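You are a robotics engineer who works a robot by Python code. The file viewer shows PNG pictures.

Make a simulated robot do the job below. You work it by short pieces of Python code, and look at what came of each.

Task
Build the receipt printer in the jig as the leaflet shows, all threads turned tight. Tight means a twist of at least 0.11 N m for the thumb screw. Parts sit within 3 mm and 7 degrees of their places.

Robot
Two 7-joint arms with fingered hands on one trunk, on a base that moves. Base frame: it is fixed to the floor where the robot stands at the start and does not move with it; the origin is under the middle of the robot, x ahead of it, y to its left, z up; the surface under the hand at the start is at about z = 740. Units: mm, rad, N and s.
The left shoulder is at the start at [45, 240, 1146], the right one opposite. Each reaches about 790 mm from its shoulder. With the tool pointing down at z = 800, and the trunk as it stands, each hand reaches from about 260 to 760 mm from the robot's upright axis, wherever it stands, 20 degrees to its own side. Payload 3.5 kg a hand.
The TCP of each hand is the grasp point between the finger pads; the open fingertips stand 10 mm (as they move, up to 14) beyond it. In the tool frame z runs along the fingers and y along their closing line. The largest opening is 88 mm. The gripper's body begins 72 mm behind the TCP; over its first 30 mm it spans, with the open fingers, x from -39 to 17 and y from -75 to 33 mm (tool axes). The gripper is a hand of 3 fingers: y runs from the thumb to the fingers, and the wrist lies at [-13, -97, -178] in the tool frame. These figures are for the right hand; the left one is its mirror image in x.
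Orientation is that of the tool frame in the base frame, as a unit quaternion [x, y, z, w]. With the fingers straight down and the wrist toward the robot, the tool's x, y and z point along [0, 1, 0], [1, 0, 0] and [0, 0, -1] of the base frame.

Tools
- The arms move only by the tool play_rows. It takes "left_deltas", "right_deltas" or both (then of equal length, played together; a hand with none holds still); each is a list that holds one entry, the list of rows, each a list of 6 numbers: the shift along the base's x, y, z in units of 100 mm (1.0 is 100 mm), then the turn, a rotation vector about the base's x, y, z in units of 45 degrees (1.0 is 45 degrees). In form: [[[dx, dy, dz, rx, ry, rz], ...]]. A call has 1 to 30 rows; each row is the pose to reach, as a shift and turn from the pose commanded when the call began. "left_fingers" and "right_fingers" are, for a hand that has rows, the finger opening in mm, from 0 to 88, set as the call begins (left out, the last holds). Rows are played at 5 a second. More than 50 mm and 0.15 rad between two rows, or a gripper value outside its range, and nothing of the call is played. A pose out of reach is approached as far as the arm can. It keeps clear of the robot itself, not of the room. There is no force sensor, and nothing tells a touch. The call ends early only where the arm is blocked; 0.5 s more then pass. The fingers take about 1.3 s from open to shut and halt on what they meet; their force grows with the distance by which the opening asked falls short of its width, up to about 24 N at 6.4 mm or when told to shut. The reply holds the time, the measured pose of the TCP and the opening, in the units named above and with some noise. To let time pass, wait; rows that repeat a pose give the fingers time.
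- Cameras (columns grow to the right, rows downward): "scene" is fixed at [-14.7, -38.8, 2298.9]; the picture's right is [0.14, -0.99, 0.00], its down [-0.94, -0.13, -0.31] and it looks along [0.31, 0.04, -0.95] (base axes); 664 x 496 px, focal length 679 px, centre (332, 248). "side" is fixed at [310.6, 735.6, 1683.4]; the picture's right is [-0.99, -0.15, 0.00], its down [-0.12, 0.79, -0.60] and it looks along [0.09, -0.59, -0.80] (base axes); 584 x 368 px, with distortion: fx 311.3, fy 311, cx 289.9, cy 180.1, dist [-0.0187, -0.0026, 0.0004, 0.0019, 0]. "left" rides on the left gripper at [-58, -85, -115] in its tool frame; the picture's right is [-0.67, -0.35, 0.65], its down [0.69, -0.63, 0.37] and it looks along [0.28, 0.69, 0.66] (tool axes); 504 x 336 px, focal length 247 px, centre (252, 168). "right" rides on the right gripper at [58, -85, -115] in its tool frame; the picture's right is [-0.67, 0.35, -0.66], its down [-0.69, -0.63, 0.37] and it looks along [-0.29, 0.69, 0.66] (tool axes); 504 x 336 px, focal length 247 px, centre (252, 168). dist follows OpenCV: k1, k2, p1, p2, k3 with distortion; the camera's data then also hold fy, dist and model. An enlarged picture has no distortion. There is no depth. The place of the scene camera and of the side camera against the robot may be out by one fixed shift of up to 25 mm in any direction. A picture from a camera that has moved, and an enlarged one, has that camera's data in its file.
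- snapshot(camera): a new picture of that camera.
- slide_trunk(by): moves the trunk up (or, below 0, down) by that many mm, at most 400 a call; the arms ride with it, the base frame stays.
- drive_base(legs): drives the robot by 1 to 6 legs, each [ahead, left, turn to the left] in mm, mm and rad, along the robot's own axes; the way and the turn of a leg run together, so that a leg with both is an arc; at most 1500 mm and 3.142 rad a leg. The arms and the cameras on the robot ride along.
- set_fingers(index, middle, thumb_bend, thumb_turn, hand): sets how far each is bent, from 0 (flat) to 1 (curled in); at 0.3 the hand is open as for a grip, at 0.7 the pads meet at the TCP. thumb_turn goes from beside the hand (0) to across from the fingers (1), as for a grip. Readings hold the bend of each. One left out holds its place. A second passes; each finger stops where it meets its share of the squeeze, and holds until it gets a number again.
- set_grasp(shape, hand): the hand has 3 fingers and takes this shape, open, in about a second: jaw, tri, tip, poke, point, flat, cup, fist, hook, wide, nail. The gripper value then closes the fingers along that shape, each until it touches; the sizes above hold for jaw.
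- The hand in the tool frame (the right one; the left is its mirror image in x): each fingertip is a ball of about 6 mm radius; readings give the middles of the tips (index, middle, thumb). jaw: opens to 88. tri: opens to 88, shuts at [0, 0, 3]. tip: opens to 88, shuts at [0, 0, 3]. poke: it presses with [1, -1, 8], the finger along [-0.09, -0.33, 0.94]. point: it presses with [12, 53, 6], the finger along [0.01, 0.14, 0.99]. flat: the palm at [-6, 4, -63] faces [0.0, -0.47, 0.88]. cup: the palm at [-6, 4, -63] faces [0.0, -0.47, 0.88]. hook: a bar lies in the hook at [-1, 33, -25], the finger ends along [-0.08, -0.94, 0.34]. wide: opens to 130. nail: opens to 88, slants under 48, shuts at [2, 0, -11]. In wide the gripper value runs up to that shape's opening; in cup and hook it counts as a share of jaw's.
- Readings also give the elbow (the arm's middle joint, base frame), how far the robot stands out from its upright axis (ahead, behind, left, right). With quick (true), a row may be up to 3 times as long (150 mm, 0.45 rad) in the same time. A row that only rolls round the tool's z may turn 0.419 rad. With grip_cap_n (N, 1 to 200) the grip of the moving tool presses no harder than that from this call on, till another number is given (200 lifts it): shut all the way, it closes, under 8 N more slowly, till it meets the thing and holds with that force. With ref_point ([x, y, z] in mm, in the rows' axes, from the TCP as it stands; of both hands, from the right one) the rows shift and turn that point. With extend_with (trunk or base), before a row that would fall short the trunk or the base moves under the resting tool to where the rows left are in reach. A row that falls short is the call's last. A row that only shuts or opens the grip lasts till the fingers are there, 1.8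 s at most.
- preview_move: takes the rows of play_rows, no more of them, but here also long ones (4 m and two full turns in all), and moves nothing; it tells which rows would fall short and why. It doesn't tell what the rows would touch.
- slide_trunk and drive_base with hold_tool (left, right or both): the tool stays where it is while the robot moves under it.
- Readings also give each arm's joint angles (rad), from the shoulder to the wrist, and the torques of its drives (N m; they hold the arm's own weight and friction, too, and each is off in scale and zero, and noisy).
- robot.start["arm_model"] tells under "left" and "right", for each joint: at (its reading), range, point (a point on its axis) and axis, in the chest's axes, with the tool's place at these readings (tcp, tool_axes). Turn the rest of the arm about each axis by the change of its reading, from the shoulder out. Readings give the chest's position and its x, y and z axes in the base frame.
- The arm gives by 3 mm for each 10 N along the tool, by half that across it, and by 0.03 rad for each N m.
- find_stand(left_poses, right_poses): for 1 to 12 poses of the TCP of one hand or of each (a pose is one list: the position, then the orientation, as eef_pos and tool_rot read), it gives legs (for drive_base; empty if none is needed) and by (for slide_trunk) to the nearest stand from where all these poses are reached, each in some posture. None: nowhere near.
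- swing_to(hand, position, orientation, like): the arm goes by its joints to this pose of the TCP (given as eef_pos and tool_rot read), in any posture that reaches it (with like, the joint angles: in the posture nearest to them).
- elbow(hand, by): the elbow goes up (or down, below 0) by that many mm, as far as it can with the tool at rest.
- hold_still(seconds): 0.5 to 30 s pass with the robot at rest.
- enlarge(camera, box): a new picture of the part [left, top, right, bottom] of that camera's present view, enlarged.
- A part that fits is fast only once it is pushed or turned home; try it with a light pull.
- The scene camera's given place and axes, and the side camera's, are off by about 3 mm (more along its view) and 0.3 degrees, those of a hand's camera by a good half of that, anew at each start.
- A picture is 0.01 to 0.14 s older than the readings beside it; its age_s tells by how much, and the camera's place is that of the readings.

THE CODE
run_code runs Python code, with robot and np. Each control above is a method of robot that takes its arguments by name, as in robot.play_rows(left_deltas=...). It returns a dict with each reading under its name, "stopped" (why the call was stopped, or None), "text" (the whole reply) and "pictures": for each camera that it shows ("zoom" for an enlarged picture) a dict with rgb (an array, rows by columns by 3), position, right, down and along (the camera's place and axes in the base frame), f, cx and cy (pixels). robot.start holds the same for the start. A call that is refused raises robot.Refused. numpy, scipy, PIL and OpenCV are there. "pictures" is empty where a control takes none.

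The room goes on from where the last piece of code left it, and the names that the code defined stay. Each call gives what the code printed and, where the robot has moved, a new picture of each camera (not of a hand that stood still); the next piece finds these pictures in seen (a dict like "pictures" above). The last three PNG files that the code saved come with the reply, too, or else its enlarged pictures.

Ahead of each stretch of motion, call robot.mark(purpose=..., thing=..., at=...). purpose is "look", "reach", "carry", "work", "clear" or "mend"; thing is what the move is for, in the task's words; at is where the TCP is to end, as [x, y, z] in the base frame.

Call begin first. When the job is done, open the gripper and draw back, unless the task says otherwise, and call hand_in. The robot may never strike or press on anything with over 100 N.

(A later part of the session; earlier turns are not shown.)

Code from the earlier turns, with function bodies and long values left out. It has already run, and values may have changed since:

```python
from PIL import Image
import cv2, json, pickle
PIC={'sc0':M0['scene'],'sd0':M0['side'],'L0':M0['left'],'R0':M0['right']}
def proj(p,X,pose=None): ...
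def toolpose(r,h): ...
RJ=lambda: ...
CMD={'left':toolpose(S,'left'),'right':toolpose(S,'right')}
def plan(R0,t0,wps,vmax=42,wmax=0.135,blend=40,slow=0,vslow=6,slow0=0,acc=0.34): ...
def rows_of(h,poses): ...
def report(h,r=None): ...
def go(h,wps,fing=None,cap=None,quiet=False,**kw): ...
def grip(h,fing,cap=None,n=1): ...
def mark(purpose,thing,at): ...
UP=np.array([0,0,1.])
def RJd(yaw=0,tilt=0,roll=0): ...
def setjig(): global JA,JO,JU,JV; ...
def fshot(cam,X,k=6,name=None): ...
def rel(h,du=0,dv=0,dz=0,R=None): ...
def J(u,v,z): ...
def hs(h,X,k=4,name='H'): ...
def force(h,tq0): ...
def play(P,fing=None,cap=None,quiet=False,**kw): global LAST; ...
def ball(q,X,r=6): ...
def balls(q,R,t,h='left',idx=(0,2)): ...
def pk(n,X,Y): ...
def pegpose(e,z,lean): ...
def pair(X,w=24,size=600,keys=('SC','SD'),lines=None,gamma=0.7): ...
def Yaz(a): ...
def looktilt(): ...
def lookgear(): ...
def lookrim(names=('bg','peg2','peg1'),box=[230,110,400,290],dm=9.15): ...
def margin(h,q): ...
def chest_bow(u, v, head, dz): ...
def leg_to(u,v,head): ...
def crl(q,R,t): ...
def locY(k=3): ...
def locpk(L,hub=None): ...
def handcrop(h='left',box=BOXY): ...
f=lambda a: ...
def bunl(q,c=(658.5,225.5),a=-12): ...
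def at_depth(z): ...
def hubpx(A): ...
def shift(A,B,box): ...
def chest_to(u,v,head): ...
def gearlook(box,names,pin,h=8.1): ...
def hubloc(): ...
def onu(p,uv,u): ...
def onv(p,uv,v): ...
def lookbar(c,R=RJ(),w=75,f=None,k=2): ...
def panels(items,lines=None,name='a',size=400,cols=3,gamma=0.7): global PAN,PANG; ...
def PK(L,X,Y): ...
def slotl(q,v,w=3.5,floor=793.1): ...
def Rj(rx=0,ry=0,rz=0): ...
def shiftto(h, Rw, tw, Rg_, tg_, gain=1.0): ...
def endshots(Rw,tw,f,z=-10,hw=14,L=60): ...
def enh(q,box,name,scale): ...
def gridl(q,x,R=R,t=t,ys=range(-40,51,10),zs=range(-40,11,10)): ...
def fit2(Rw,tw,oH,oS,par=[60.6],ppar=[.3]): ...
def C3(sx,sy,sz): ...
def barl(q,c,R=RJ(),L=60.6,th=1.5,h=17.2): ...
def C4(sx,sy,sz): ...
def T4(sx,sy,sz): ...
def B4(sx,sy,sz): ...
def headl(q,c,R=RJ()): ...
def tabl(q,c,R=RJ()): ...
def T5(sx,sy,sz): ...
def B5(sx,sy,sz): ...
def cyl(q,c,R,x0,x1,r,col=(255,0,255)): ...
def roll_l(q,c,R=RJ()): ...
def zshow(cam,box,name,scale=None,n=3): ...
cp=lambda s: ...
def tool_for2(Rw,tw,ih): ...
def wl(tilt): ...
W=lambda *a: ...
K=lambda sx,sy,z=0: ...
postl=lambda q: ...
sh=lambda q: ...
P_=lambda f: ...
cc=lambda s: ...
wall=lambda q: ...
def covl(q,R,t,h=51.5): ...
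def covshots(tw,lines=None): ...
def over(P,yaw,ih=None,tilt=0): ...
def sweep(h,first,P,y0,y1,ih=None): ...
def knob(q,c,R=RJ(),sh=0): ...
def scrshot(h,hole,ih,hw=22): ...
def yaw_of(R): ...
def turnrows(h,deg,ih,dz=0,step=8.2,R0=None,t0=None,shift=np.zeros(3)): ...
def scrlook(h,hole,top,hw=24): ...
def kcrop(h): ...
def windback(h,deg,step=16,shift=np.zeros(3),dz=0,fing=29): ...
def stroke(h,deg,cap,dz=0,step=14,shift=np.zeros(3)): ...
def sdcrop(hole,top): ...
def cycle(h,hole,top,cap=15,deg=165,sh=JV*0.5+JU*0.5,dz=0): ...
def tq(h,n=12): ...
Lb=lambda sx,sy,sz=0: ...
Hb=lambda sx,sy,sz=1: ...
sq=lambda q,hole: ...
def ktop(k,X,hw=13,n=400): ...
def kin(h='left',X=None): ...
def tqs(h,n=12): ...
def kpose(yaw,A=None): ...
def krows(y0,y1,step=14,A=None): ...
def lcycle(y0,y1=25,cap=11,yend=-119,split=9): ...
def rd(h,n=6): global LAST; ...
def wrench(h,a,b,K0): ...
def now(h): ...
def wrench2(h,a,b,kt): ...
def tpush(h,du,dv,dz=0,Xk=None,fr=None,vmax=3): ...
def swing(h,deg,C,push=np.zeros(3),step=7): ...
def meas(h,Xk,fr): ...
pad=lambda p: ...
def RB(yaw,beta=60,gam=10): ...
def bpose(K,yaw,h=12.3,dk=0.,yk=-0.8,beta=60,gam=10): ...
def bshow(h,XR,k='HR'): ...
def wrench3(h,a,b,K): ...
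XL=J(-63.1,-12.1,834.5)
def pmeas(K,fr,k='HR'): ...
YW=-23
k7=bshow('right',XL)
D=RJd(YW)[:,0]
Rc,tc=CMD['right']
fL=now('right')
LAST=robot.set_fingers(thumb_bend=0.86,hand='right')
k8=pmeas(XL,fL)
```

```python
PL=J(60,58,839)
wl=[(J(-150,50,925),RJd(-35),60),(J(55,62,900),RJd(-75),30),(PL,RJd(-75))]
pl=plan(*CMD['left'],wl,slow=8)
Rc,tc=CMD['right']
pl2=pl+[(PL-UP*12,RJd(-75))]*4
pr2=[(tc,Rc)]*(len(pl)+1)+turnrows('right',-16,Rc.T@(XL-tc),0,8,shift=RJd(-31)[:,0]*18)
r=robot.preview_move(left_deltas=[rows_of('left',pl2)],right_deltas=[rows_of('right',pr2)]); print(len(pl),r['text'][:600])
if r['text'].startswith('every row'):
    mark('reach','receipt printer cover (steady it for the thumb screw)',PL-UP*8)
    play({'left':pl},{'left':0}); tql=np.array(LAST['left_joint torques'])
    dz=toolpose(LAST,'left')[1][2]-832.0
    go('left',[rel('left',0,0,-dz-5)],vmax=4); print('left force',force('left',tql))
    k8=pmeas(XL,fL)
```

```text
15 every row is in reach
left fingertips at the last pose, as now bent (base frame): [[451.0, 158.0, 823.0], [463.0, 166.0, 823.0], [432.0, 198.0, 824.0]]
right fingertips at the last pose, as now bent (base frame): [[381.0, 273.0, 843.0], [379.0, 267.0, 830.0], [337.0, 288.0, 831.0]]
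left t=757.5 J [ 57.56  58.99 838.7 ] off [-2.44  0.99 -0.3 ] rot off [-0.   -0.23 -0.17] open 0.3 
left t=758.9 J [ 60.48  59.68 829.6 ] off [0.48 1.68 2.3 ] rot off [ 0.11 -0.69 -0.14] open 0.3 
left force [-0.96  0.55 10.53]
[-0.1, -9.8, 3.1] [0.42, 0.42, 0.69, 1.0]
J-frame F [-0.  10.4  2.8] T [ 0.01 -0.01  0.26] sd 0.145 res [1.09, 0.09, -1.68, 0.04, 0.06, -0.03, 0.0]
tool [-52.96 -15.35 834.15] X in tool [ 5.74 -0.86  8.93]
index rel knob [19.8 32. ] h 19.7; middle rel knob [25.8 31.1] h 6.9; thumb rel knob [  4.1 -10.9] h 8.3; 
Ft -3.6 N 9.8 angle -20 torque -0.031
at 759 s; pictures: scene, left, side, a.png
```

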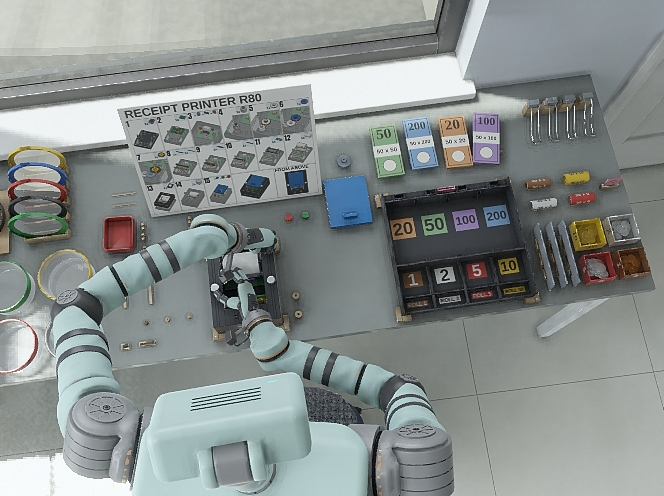

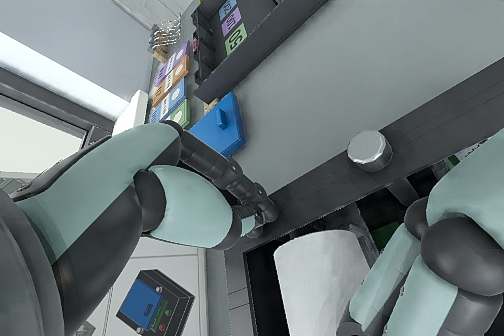

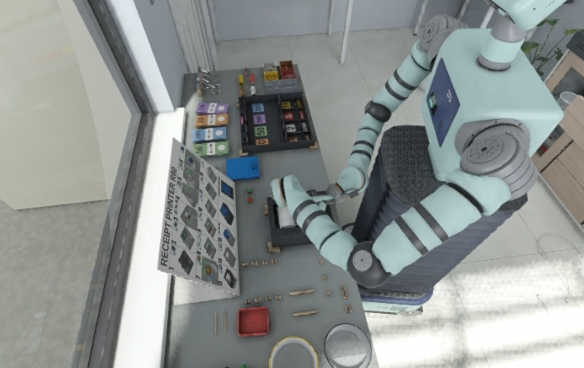

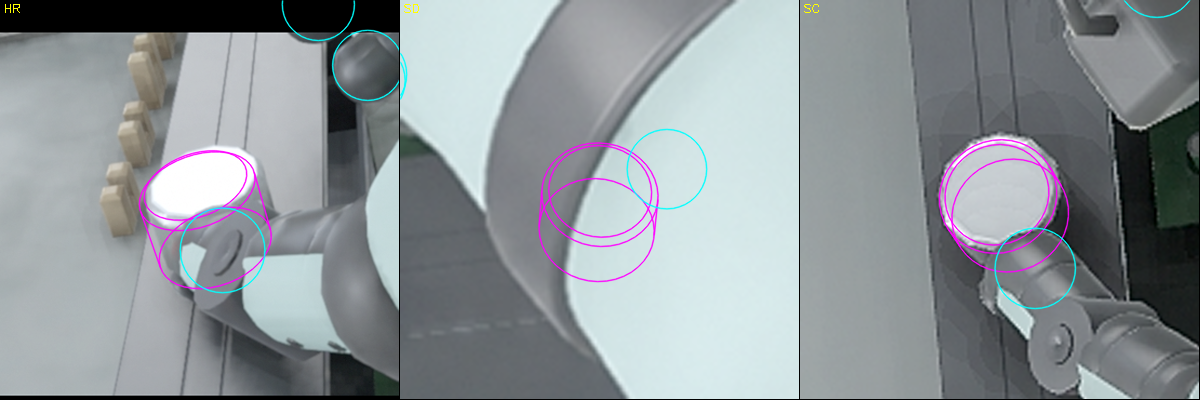

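```python
XL=J(-63.0,-11.6,834.5)
Rc,tc=CMD['right']; mark('work','thumb screw',tc+D*12)
go('right',[(tc+D*11-UP*1.0,Rc)],vmax=4)
k9=pmeas(XL,fL); Image.fromarray(np.hstack([k7,k8,k9])).save('b.png')
```

```text
right t=760.6 J [-64.78  -8.67 834.1 ] off [-3.49 -0.79  2.5 ] rot off [-0.25  0.12  0.22] open 21.6 
[8.2, 0.1, 0.0] [0.42, 0.42, 0.77, 0.98]
J-frame F [-2.   4.1 -1.1] T [ 0.04 -0.07 -0.33] sd 0.116 res [0.29, 0.15, -0.17, -0.01, 0.01, 0.03, 0.01]
tool [-64.65  -8.76 834.  ] X in tool [-0.63 -1.88 -2.67]
index rel knob [ 8.1 38.1] h 19.6; middle rel knob [14.1 37.1] h 6.8; thumb rel knob [-5.8  3.5] h 18.2; 
Ft 2.5 N -3.9 angle 147 torque 0.021
at 761 s; pictures: scene, right, side, a.png, b.png
```

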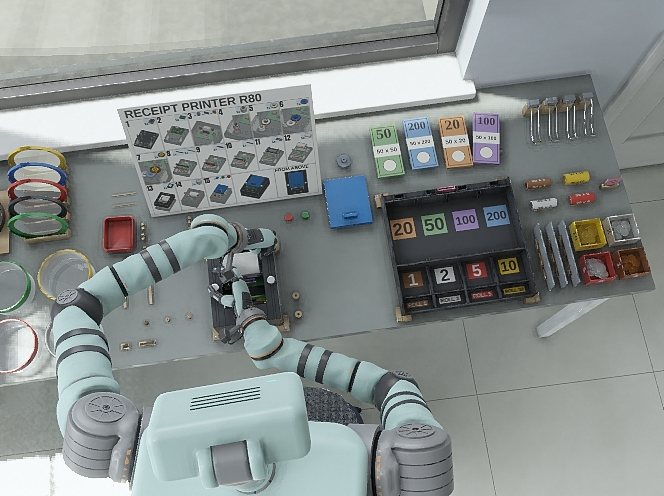

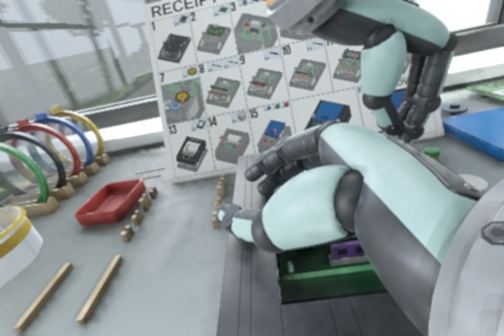

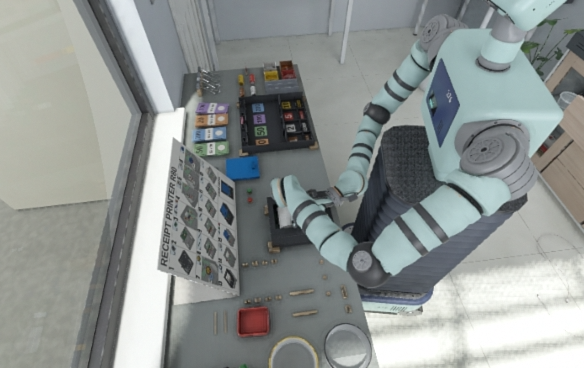

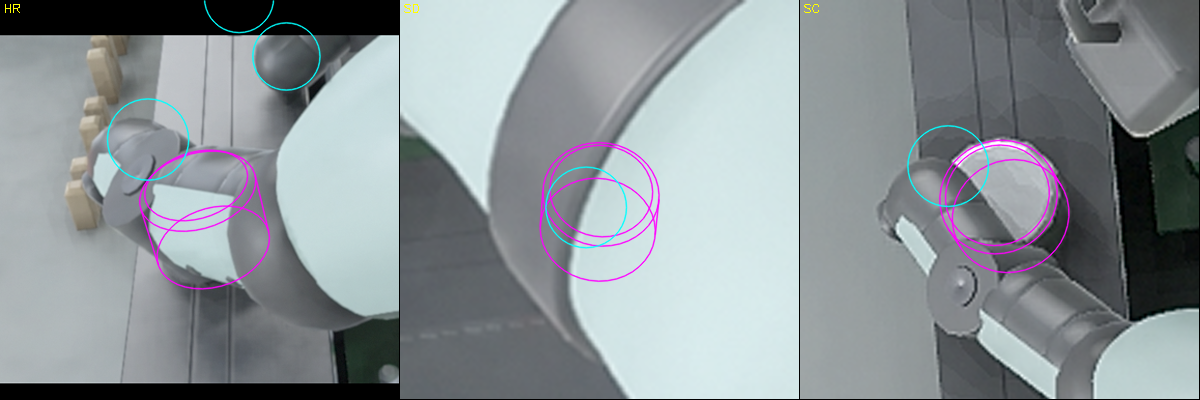

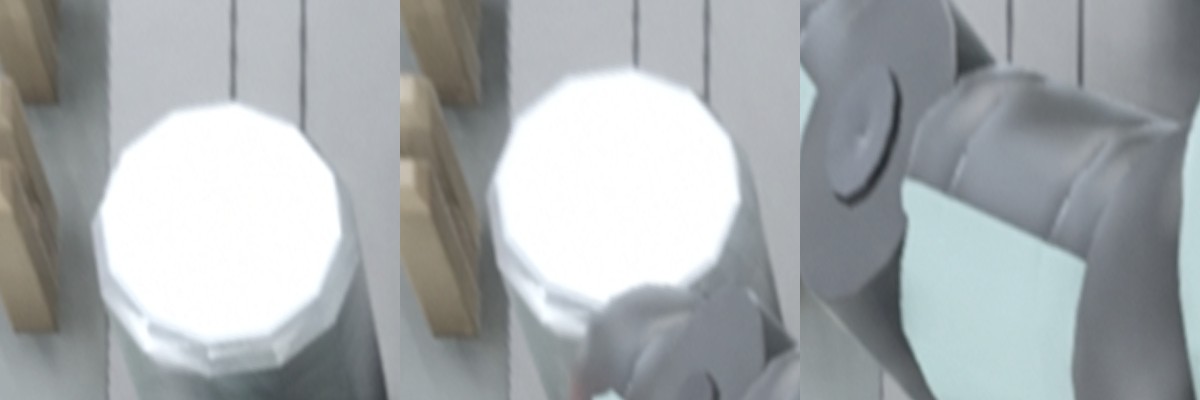

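```python
BR=J(120.2,160.1,756); BG=J(160.1,160,756.2)
mark('mend','thumb screw',XL)
LAST=robot.set_fingers(middle=0.58,thumb_bend=0.595,hand='right'); print(LAST['right_fingertips']); report('right')
wl=[(CMD['left'][1]+UP*40,RJd(-75),20),(J(120,160,850),RJd(-45))]
pl=plan(*CMD['left'],wl,slow0=6)
offL=RJ()@np.array([-1.8,0.0,1.5]); YW=12
t,R=bpose(XL,YW,h=13.0,beta=60,gam=9,yk=-1.5,dk=2.3)
tm,Rm=bpose(XL,-8,h=15.0,beta=60,gam=9,yk=-1.5,dk=2.3)
pr=plan(*CMD['right'],[(tm-offL,Rm,1),(t-offL,R)],wmax=0.1,vmax=5)
Rc,tc=CMD['right']; pr=[(tc,Rc)]*4+pr
N=max(len(pl),len(pr)); pad=lambda p:p+[p[-1]]*(N-len(p))
r=robot.preview_move(left_deltas=[rows_of('left',pad(pl))],right_deltas=[rows_of('right',pad(pr))]); print(N,r['text'][:300])
if r['text'].startswith('every row'):
    play({'left':pl,'right':pr},{'left':30})
    fL=now('right'); print(LAST['right_fingertips'],LAST['right_joint torques'])
    k10=bshow('right',XL); Image.fromarray(np.hstack([k7,k10])).save('b.png')
```

```text
[[4.8, 37.1, 2.7], [-9.0, 21.5, 2.9], [-0.7, -33.1, 2.1]]
right t=761.9 J [-61.81  -8.52 834.1 ] off [-0.52 -0.63  2.5 ] rot off [-0.27  0.07  0.04] open 55.4 
13 every row is in reach
left fingertips at the last pose, as now bent (base frame): [[556.0, 147.0, 848.0], [563.0, 160.0, 848.0], [562.0, 150.0, 850.0]]
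right fingertips at the last pose, as now bent (base frame): [[373.0, 296.0, 844.0], [365.0, 283.0, 830.0], [315.0, 259.0, 829.0]]
left t=765.0 J [116.47 158.92 847.3 ] off [-3.53 -1.08 -2.7 ] rot off [ 0.11 -0.44 -0.17] open 27.0 
right t=765.0 J [-61.08 -10.61 838.2 ] off [-1.82 -0.96  3.9 ] rot off [-0.99  0.16 -0.42] open 71.7 
[[4.8, 37.1, 2.7], [-9.0, 21.5, 2.9], [-2.0, -50.0, 0.8]] [7.81, 2.56, 1.36, -0.02, -0.97, -0.82, -0.61]
tool [-61.09 -10.44 838.1 ] X in tool [-1.97 -1.25  3.54]
index rel knob [-10.   35.8] h 23.3; middle rel knob [-0.7 23.7] h 9.1; thumb rel knob [ 12. -47.] h 6.2;
at 765 s; pictures: scene, right, left, side, a.png, b.png
```

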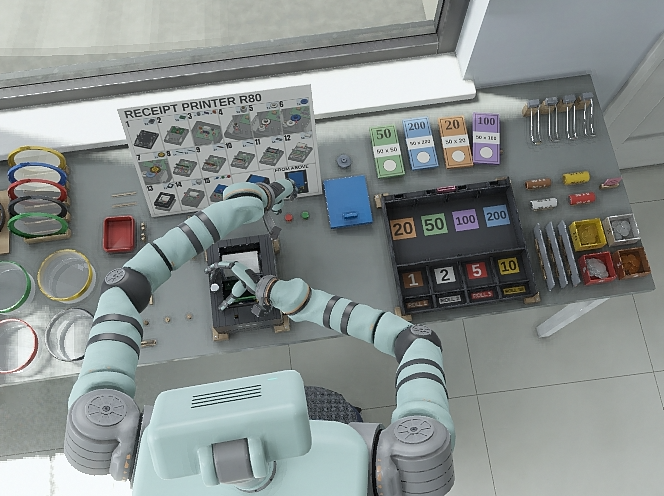

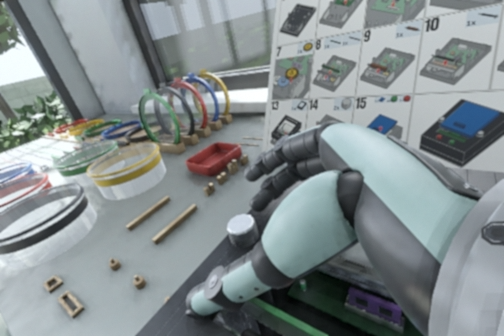

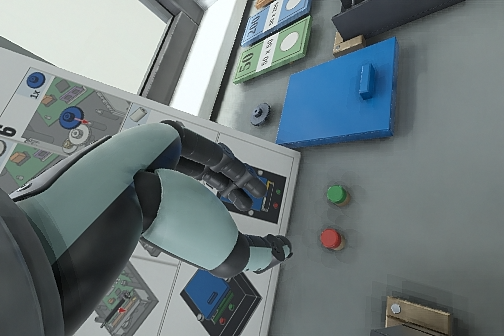

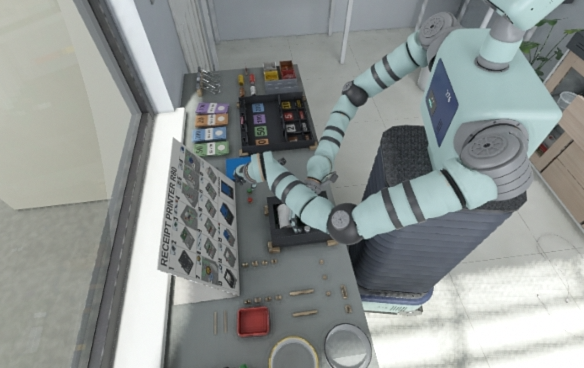

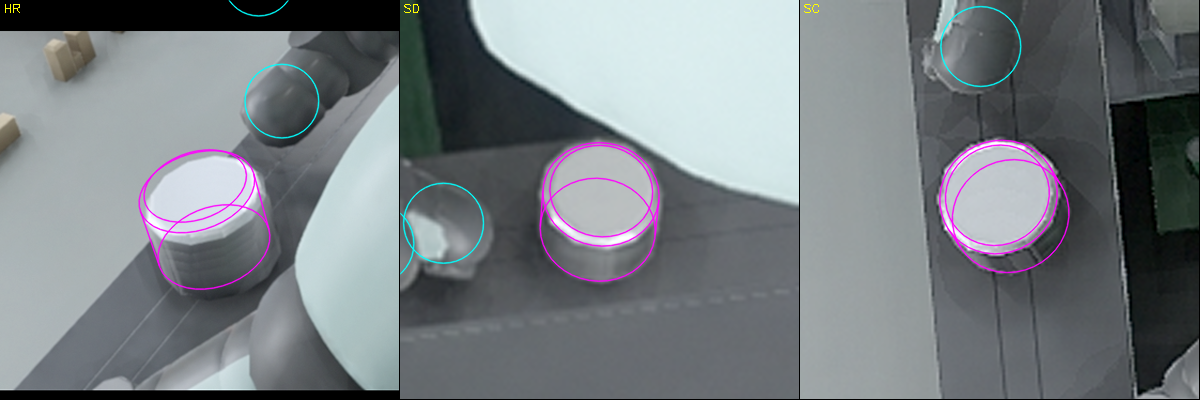

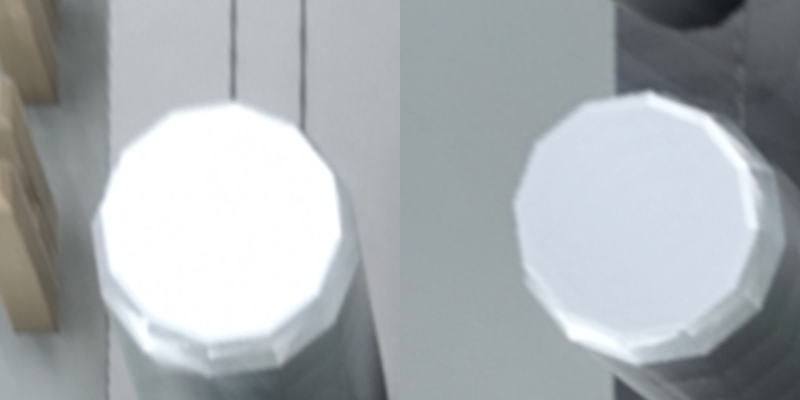

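```python
Rc,tc=CMD['right']
go('right',[(tc+UP*13,Rc)],vmax=7)
LAST=robot.set_grasp(shape='tip',hand='right'); print(LAST['right_fingertips'],LAST['right_bend'],LAST['right_joint torques'])
grip('right',27,cap=200); print(LAST['right_fingertips'],LAST['right_bend'],LAST['right_joint torques'])
k10=bshow('right',XL)
```

```text
right t=766.4 J [-60.72 -10.09 848.2 ] off [-1.46 -0.44  0.9 ] rot off [ 0.   -0.05  0.16] open 78.0 
[[1.3, 49.0, 2.1], [-8.5, -3.0, -36.1], [-0.4, -49.9, 0.4]] [0.31, 0.9, 0.35, 0.98] [10.12, -0.48, 5.75, 4.05, -0.13, -0.1, -0.09]
right t=769.5 J [-60.79  -9.97 848.  ] off [-1.52 -0.32  0.7 ] rot off [ 0.   -0.05  0.16] open 21.7 
[[-0.6, 19.1, 4.4], [-7.3, -2.6, -40.0], [0.0, -19.2, 3.7]] [0.58, 0.93, 0.6, 1.0] [10.09, -0.37, 5.77, 4.25, -0.12, -0.13, -0.04]
tool [-59.83 -10.1  847.76] X in tool [-9.52 -2.86  9.44]
index rel knob [-4.3 19.6] h 25.2; middle rel knob [41.6  5. ] h 38.1; thumb rel knob [  4.  -17.4] h 20.1;
at 770 s; pictures: scene, right, side, a.png
```

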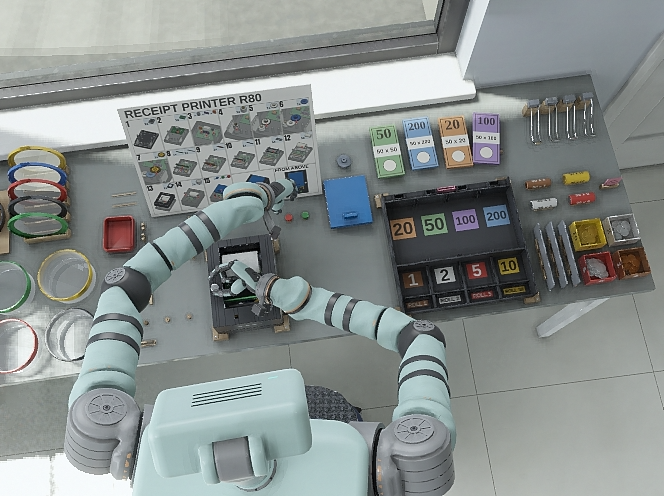

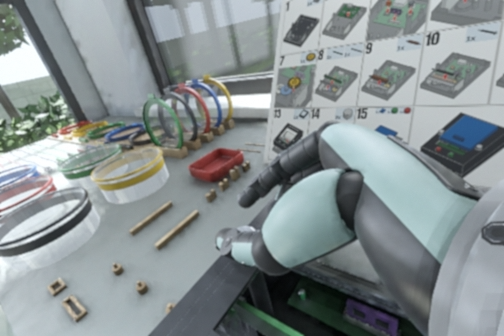

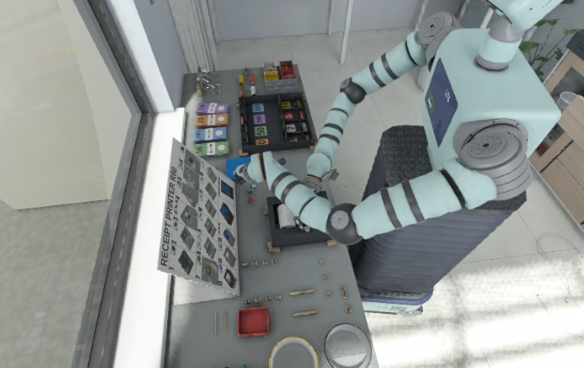

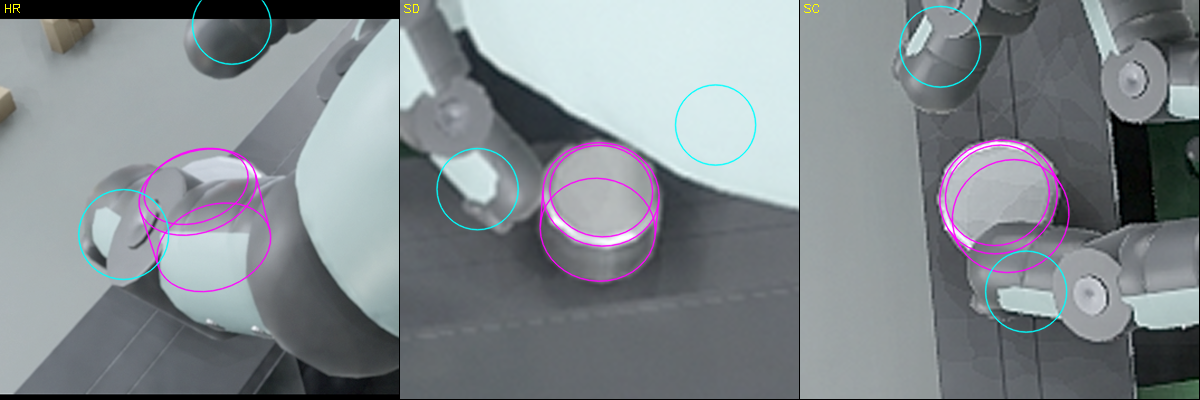

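```python
offL=RJ()@np.array([-1.7,-0.2,1.0]); YW=12
t,R=bpose(XL,YW,h=10.2,beta=62,gam=0.01,yk=0,dk=3.4)
mark('reach','thumb screw',t)
Rc,tc=CMD['right']
play({'right':[(tc,Rc)]*2+plan(Rc,tc,[(t-offL+UP*11,R,2),(t-offL,R)],vmax=4,wmax=0.08)},{'right':34})
fL=rd('right',1); print(LAST['right_opening'])
k10=bshow('right',XL); Image.fromarray(np.hstack([k7,k10])).save('b.png')
```

```text
right t=772.2 J [-59.43  -9.96 832.8 ] off [-1.45  0.73  0.8 ] rot off [ 0.02 -0.3  -0.08] open 31.3 
tq [10.69, 0.23, 5.92, 3.5, -0.09, -0.1, -0.03] sd [0.0, 0.0, 0.0, 0.0, 0.0, 0.0, 0.0] clock 772.7 772.7
tips [[-0.6, 23.9, 3.9], [-7.3, -2.6, -40.0], [-0.2, -22.2, 2.6]] 0.0
[-0.03] [0.54, 0.93, 0.56, 1.0]
31.3
tool [-59.2  -10.23 832.92] X in tool [ 3.29 -0.56  2.78]
index rel knob [-4.2 24.1] h 7.7; middle rel knob [42.2  6.8] h 22.6; thumb rel knob [  6.2 -20.8] h 8.7;
at 773 s; pictures: scene, right, side, a.png, b.png
```

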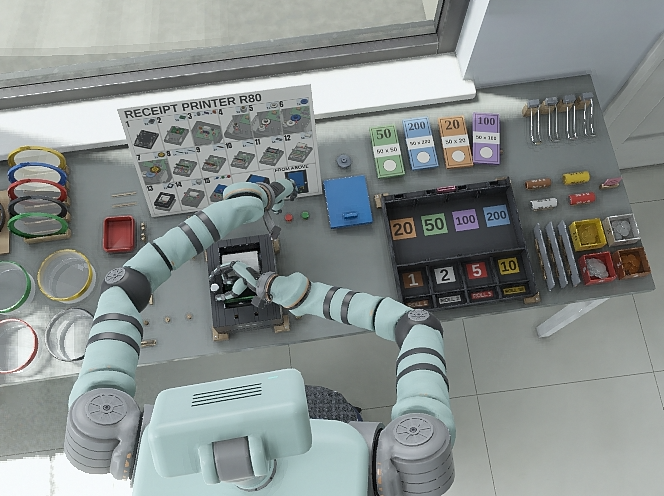

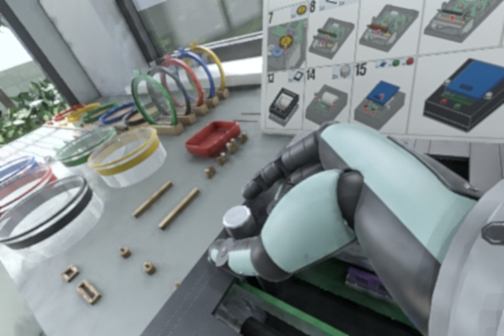

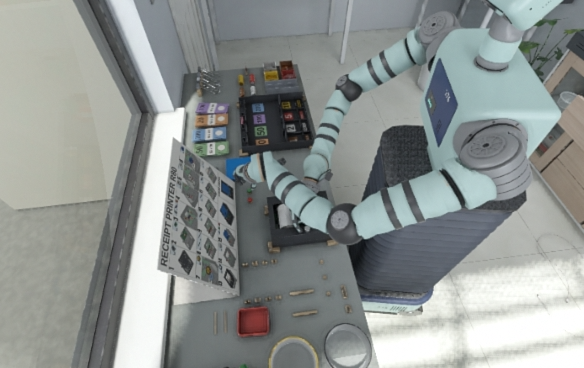

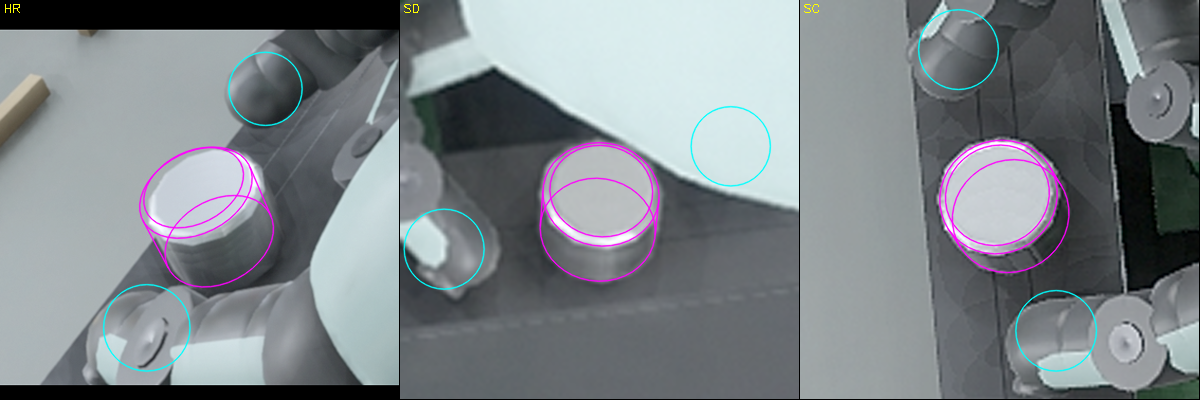

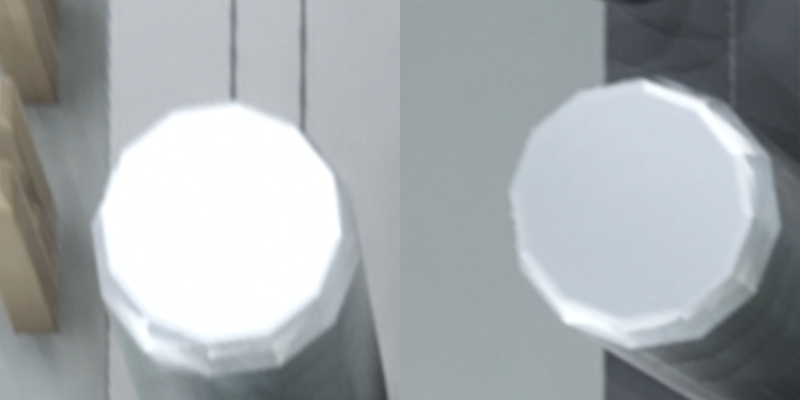

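```python
mark('work','thumb screw',CMD['right'][1])
grip('right',0,cap=200); print(LAST['right_fingertips'],LAST['right_bend'],LAST['right_opening'])
wrench3('right',now('right'),fL,XL-UP*3)
k11=bshow('right',XL); Image.fromarray(np.hstack([k10,k11])).save('b.png')
```

```text
right t=774.2 J [-59.71  -9.87 832.8 ] off [-1.74  0.82  0.8 ] rot off [ 0.02 -0.3  -0.08] open 8.6 
[[1.2, 12.2, 3.4], [-6.5, -2.6, -44.3], [-0.4, -11.5, 1.7]] [0.64, 0.96, 0.65, 1.0] 8.6
J-frame F [ 0.7 -0.8  0.9] T [ 0.04 -0.01  0.12] sd 0.121 res [0.61, 0.0, -0.61, -0.06, 0.04, 0.01, -0.0]
tool [-59.63 -10.17 832.91] X in tool [ 3.1  -0.71  2.41]
index rel knob [-2.6 12.6] h 9.5; middle rel knob [45.1  7.6] h 25.4; thumb rel knob [  4.5 -10.1] h 9.0;
at 774 s; pictures: scene, right, side, a.png, b.png
```

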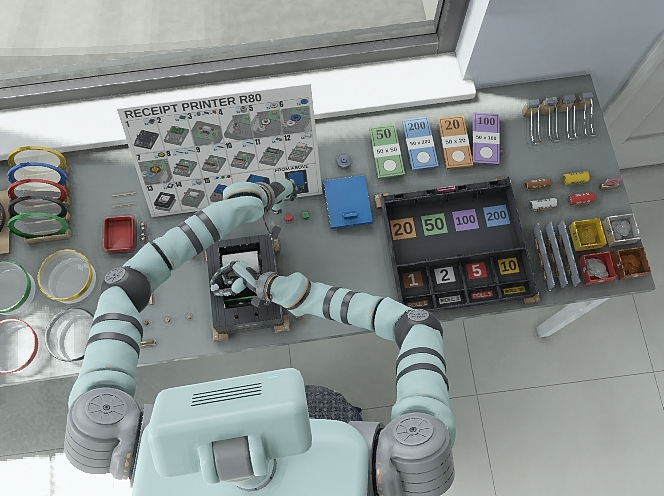

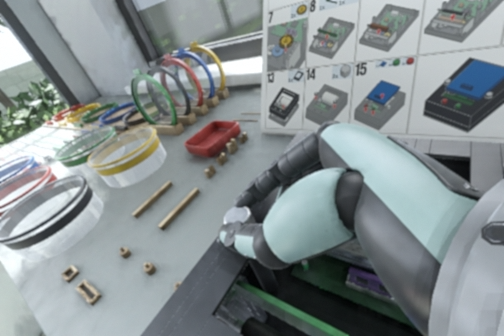

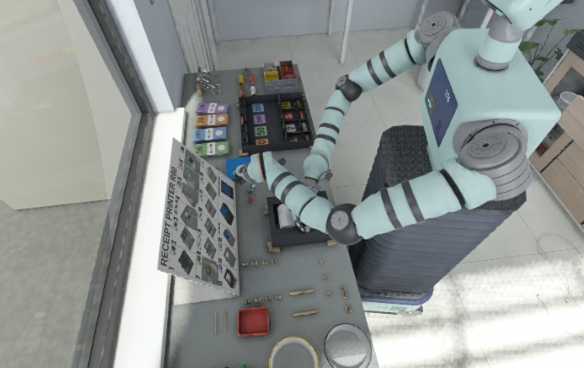

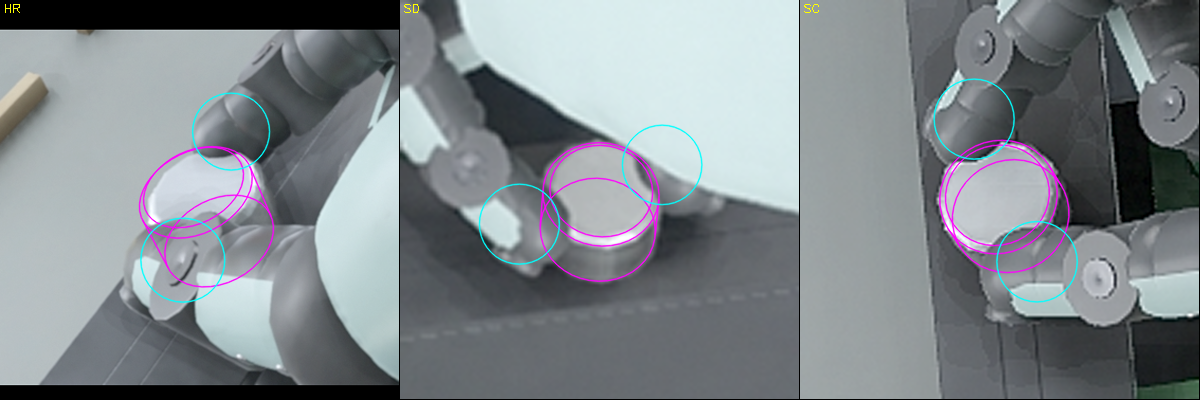

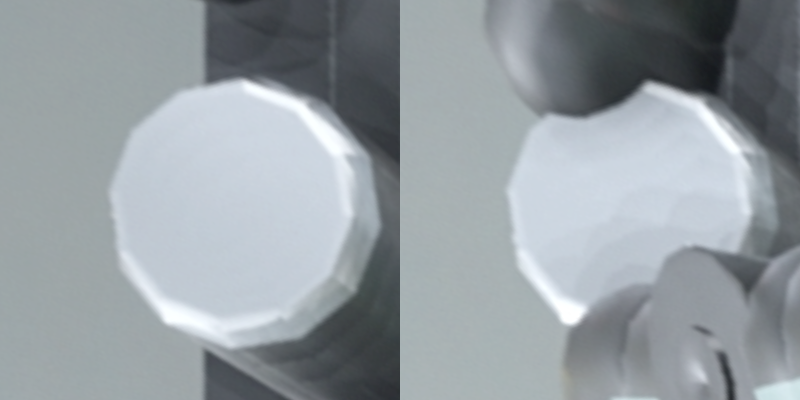

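```python
C=XL-RJ()@np.array([-1.7,0.0,0])
swing('right',-30,C,push=-UP*1.5,step=7.5)
b2=now('right'); print(LAST['right_fingertips'],LAST['right_bend'],LAST['right_opening'],LAST['right_joint torques'])
k12=bshow('right',XL); Image.fromarray(np.hstack([k10,k11,k12])).save('b.png')
```

```text
right t=775.7 J [-58.89 -13.77 832.1 ] off [-0.93 -1.29  1.6 ] rot off [-0.01 -0.36  0.48] open 7.3 
[[1.3, 12.6, 3.9], [-6.4, -2.0, -48.8], [-0.9, -10.7, 2.4]] [0.62, 1.0, 0.65, 1.0] 7.3 [5.55, -0.46, 2.54, 3.19, 0.09, -0.42, -0.15]
tool [-59.45 -13.67 832.56] X in tool [3.61 0.9  2.61]
index rel knob [ 3.5 11.2] h 9.1; middle rel knob [ 46.8 -17.9] h 27.3; thumb rel knob [ -1.3 -11.8] h 7.8;
at 776 s; pictures: scene, right, side, a.png, b.png
```

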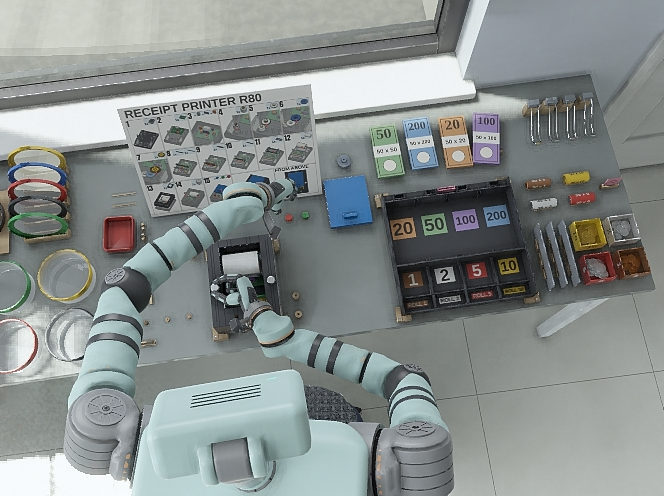

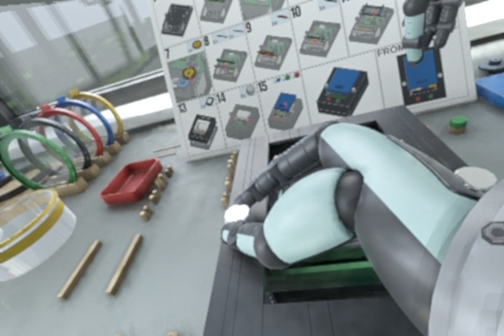

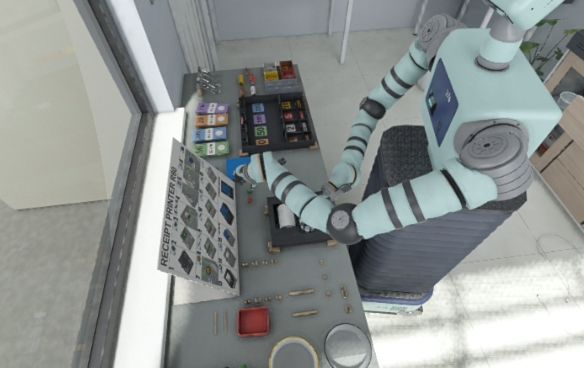

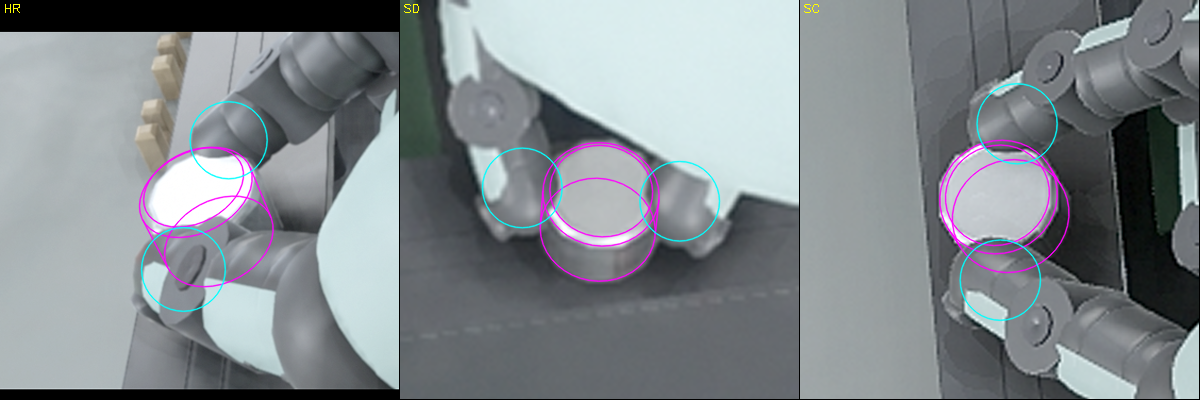

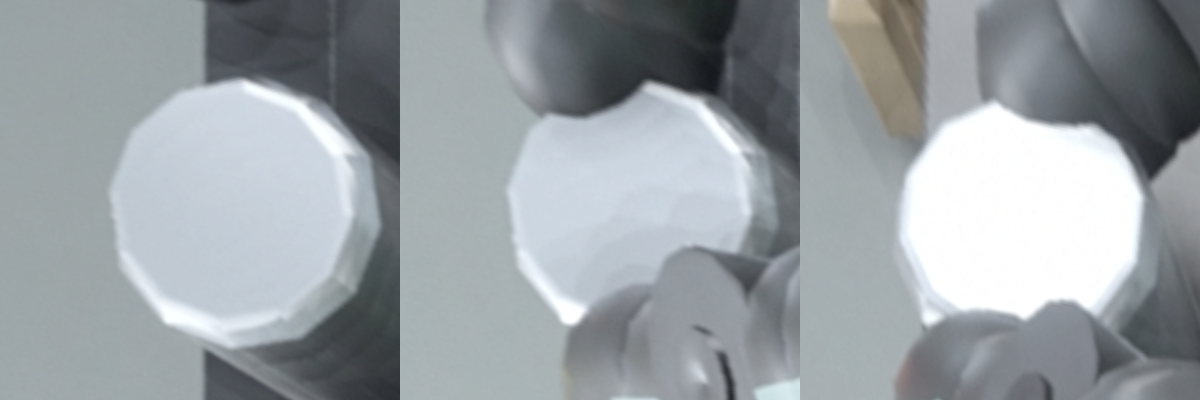

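```python
def ktop2(k,X,hw=12,n=600):
    p=PIC[k]; g=np.linspace(-hw,hw,n); U,V=np.meshgrid(g,-g)
    P=X+U.reshape(-1,1)*JU+V.reshape(-1,1)*JV
    q=proj(p,P).reshape(n,n,2).astype(np.float32)-0.5
    im=cv2.remap(p['rgb'],q[...,0],q[...,1],cv2.INTER_CUBIC); return im
hs('right',XL-UP*3,6,'HR')
ims=[]
for i in range(6): fshot('scene',XL,6,name='SC'); ims.append(ktop2('SC',XL).astype(float))
a=ktop2('HR',XL); a=(255*(a/255.)**1.8).astype(np.uint8)
Image.fromarray(np.hstack([a,np.mean(ims,0).astype(np.uint8)])).save('b.png')
```

```text
at 776 s; pictures: b.png
```

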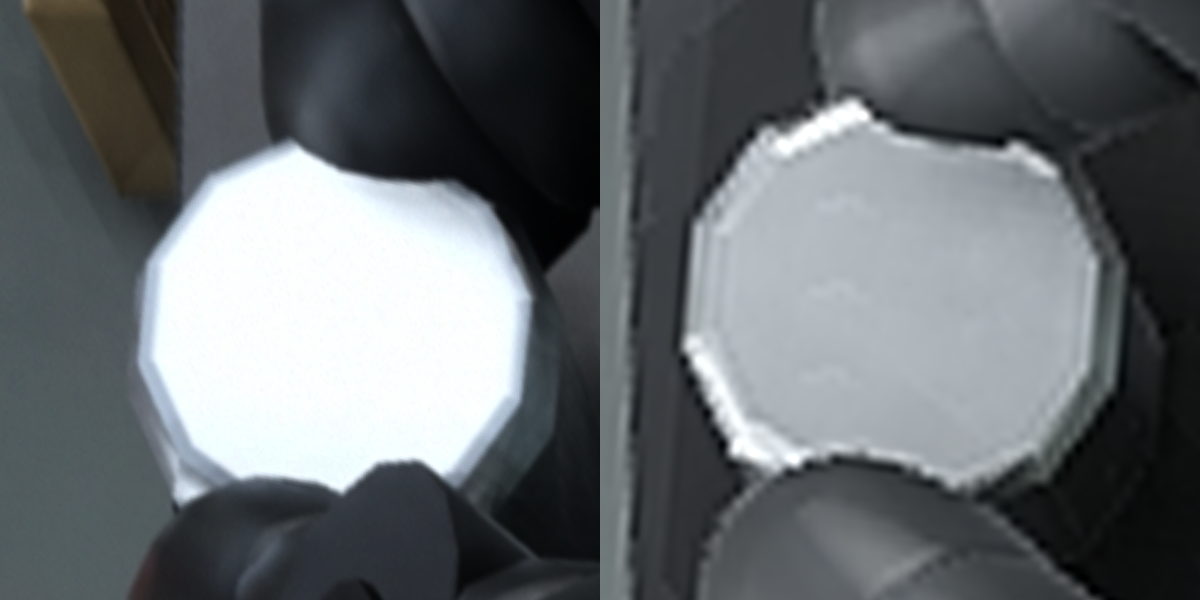

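```python
Rc,tc=CMD['right']
rows=turnrows('right',-23,Rc.T@(C-tc),0,7.5,shift=-UP*0.5)
r=robot.preview_move(right_deltas=[rows_of('right',rows)]); print(r['text'][:200])
def kview(K,name='b'):
    hs('right',K-UP*3,6,'HR'); ims=[]
    for i in range(4): fshot('scene',K,6,name='SC'); ims.append(ktop2('SC',K).astype(float))
    a=ktop2('HR',K); a=(255*(a/255.)**1.4).astype(np.uint8)
    Image.fromarray(np.hstack([a,np.mean(ims,0).astype(np.uint8)])).save(name+'.png')
if r['text'].startswith('every row'):
    play({'right':rows})
    b3=now('right'); L3=LAST; print(LAST['right_fingertips'],LAST['right_bend'],LAST['right_opening'],LAST['right_joint torques'])
    k13=bshow('right',XL); kview(XL)
```

```text
every row is in reach
right fingertips at the last pose, as now bent (base frame): [[354.0, 270.0, 830.0], [320.0, 230.0, 848.0], [331.0, 278.0, 830.0]]
right t=777.2 J [-57.06 -15.67 831.3 ] off [ 1.51 -1.96  1.3 ] rot off [-0.33 -0.03  0.17] open 8.5 
[[0.1, 11.8, 3.4], [-6.4, -2.0, -48.8], [-0.6, -10.5, 2.2]] [0.64, 1.0, 0.65, 1.0] 8.5 [4.95, -3.94, 0.29, 5.16, 0.1, 0.06, -0.11]
tool [-57.36 -15.25 832.16] X in tool [ 5.21 -0.94  4.75]
index rel knob [11.1  7.3] h 7.8; middle rel knob [ 39.1 -35.3] h 26.8; thumb rel knob [ -2.5 -10.5] h 7.8;
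at 777 s; pictures: scene, right, side, a.png, b.png
```

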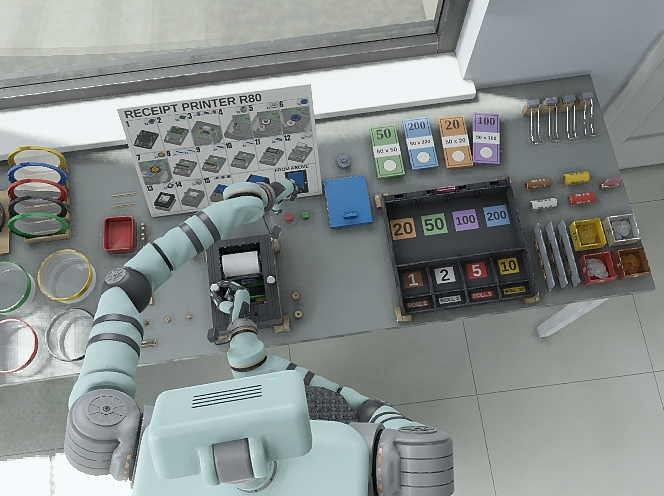

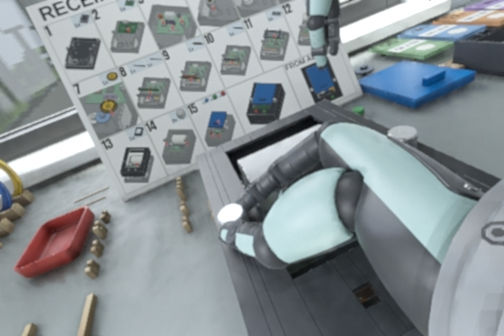

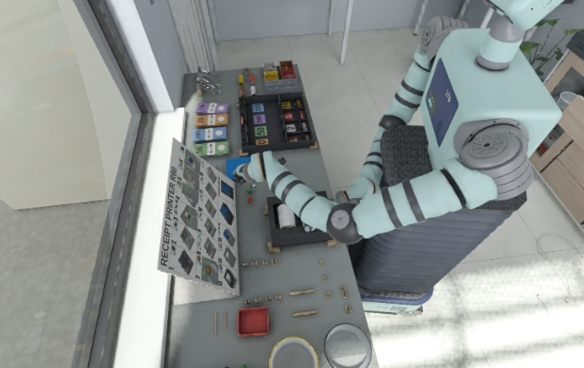

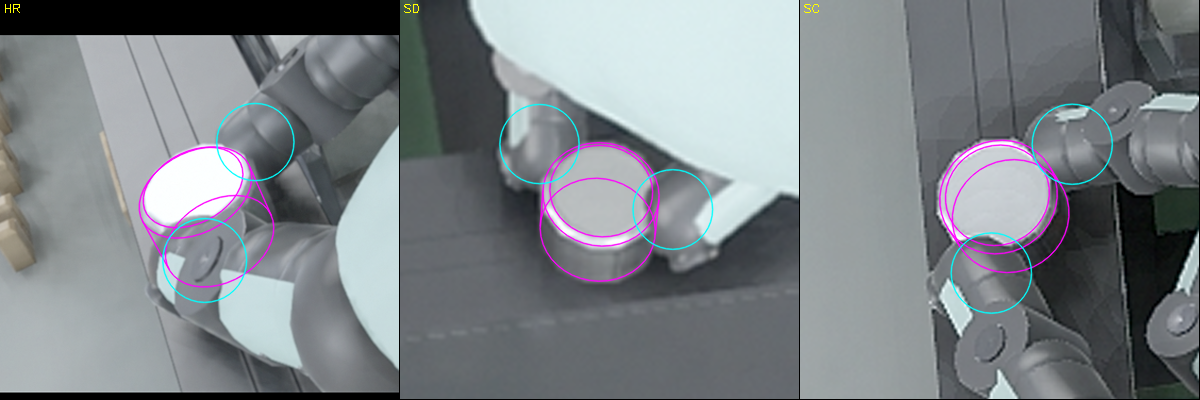

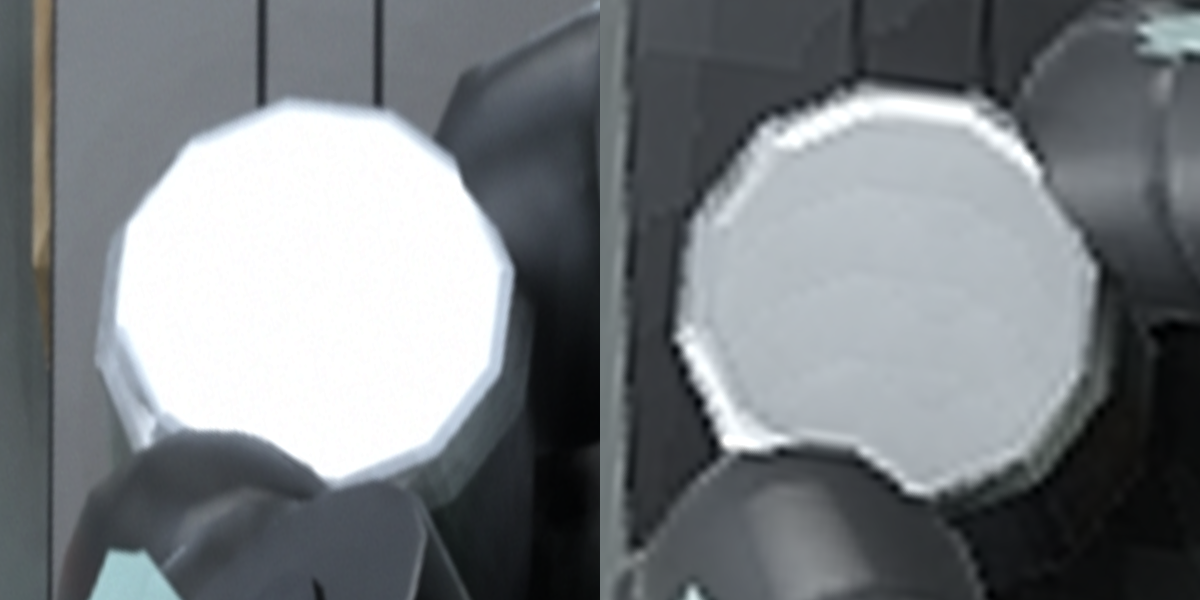

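```python
grip('right',33); fL2=now('right'); Lf=LAST; LAST=L3; x=wrench3('right',b3,fL2,XL-UP*3); LAST=Lf
R0=RJ().T@RJd(-41); print('along d',x[:3]@R0[:,0],'along y',x[:3]@R0[:,1])
offL=RJ()@np.array([-1.5,0.4,1.0]); wps=[]
for yw in(-24,-6,12):
    t,R=bpose(XL,yw,h=9.4,beta=62,gam=0.01,yk=0.3,dk=2.4); wps.append((t-offL,R,0.1))
go('right',wps,wmax=0.13)
fL=now('right'); print(LAST['right_joint torques'],LAST['right_fingertips'])
k10=bshow('right',XL); Image.fromarray(k10).save('b.png')
```

```text
right t=778.8 J [-60.08 -15.29 830.7 ] off [-1.5  -1.58  0.7 ] rot off [-0.25  0.06  0.05] open 34.9 
J-frame F [-2.3 -0.8 -3. ] T [-0.04  0.01 -0.15] sd 0.118 res [-0.47, -0.08, 0.08, -0.19, -0.11, 0.02, 0.0]
along d 1.1757778966087031 along y -2.1428169866429654
right t=781.4 J [-61.77 -10.82 832.6 ] off [-2.68  0.97  1.4 ] rot off [-0.02 -0.07  0.15] open 34.9 
[10.79, -0.31, 5.67, 3.71, -0.04, -0.12, -0.04] [[-0.9, 22.5, 3.0], [-7.4, -3.4, -40.0], [-0.4, -23.4, 2.3]]
tool [-61.07 -10.95 832.65] X in tool [ 2.58 -0.23  0.91]
index rel knob [-5.  22.2] h 7.6; middle rel knob [40.5  5.5] h 22.2; thumb rel knob [  5.1 -22.6] h 8.4;
at 781 s; pictures: scene, right, side, a.png, b.png
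```

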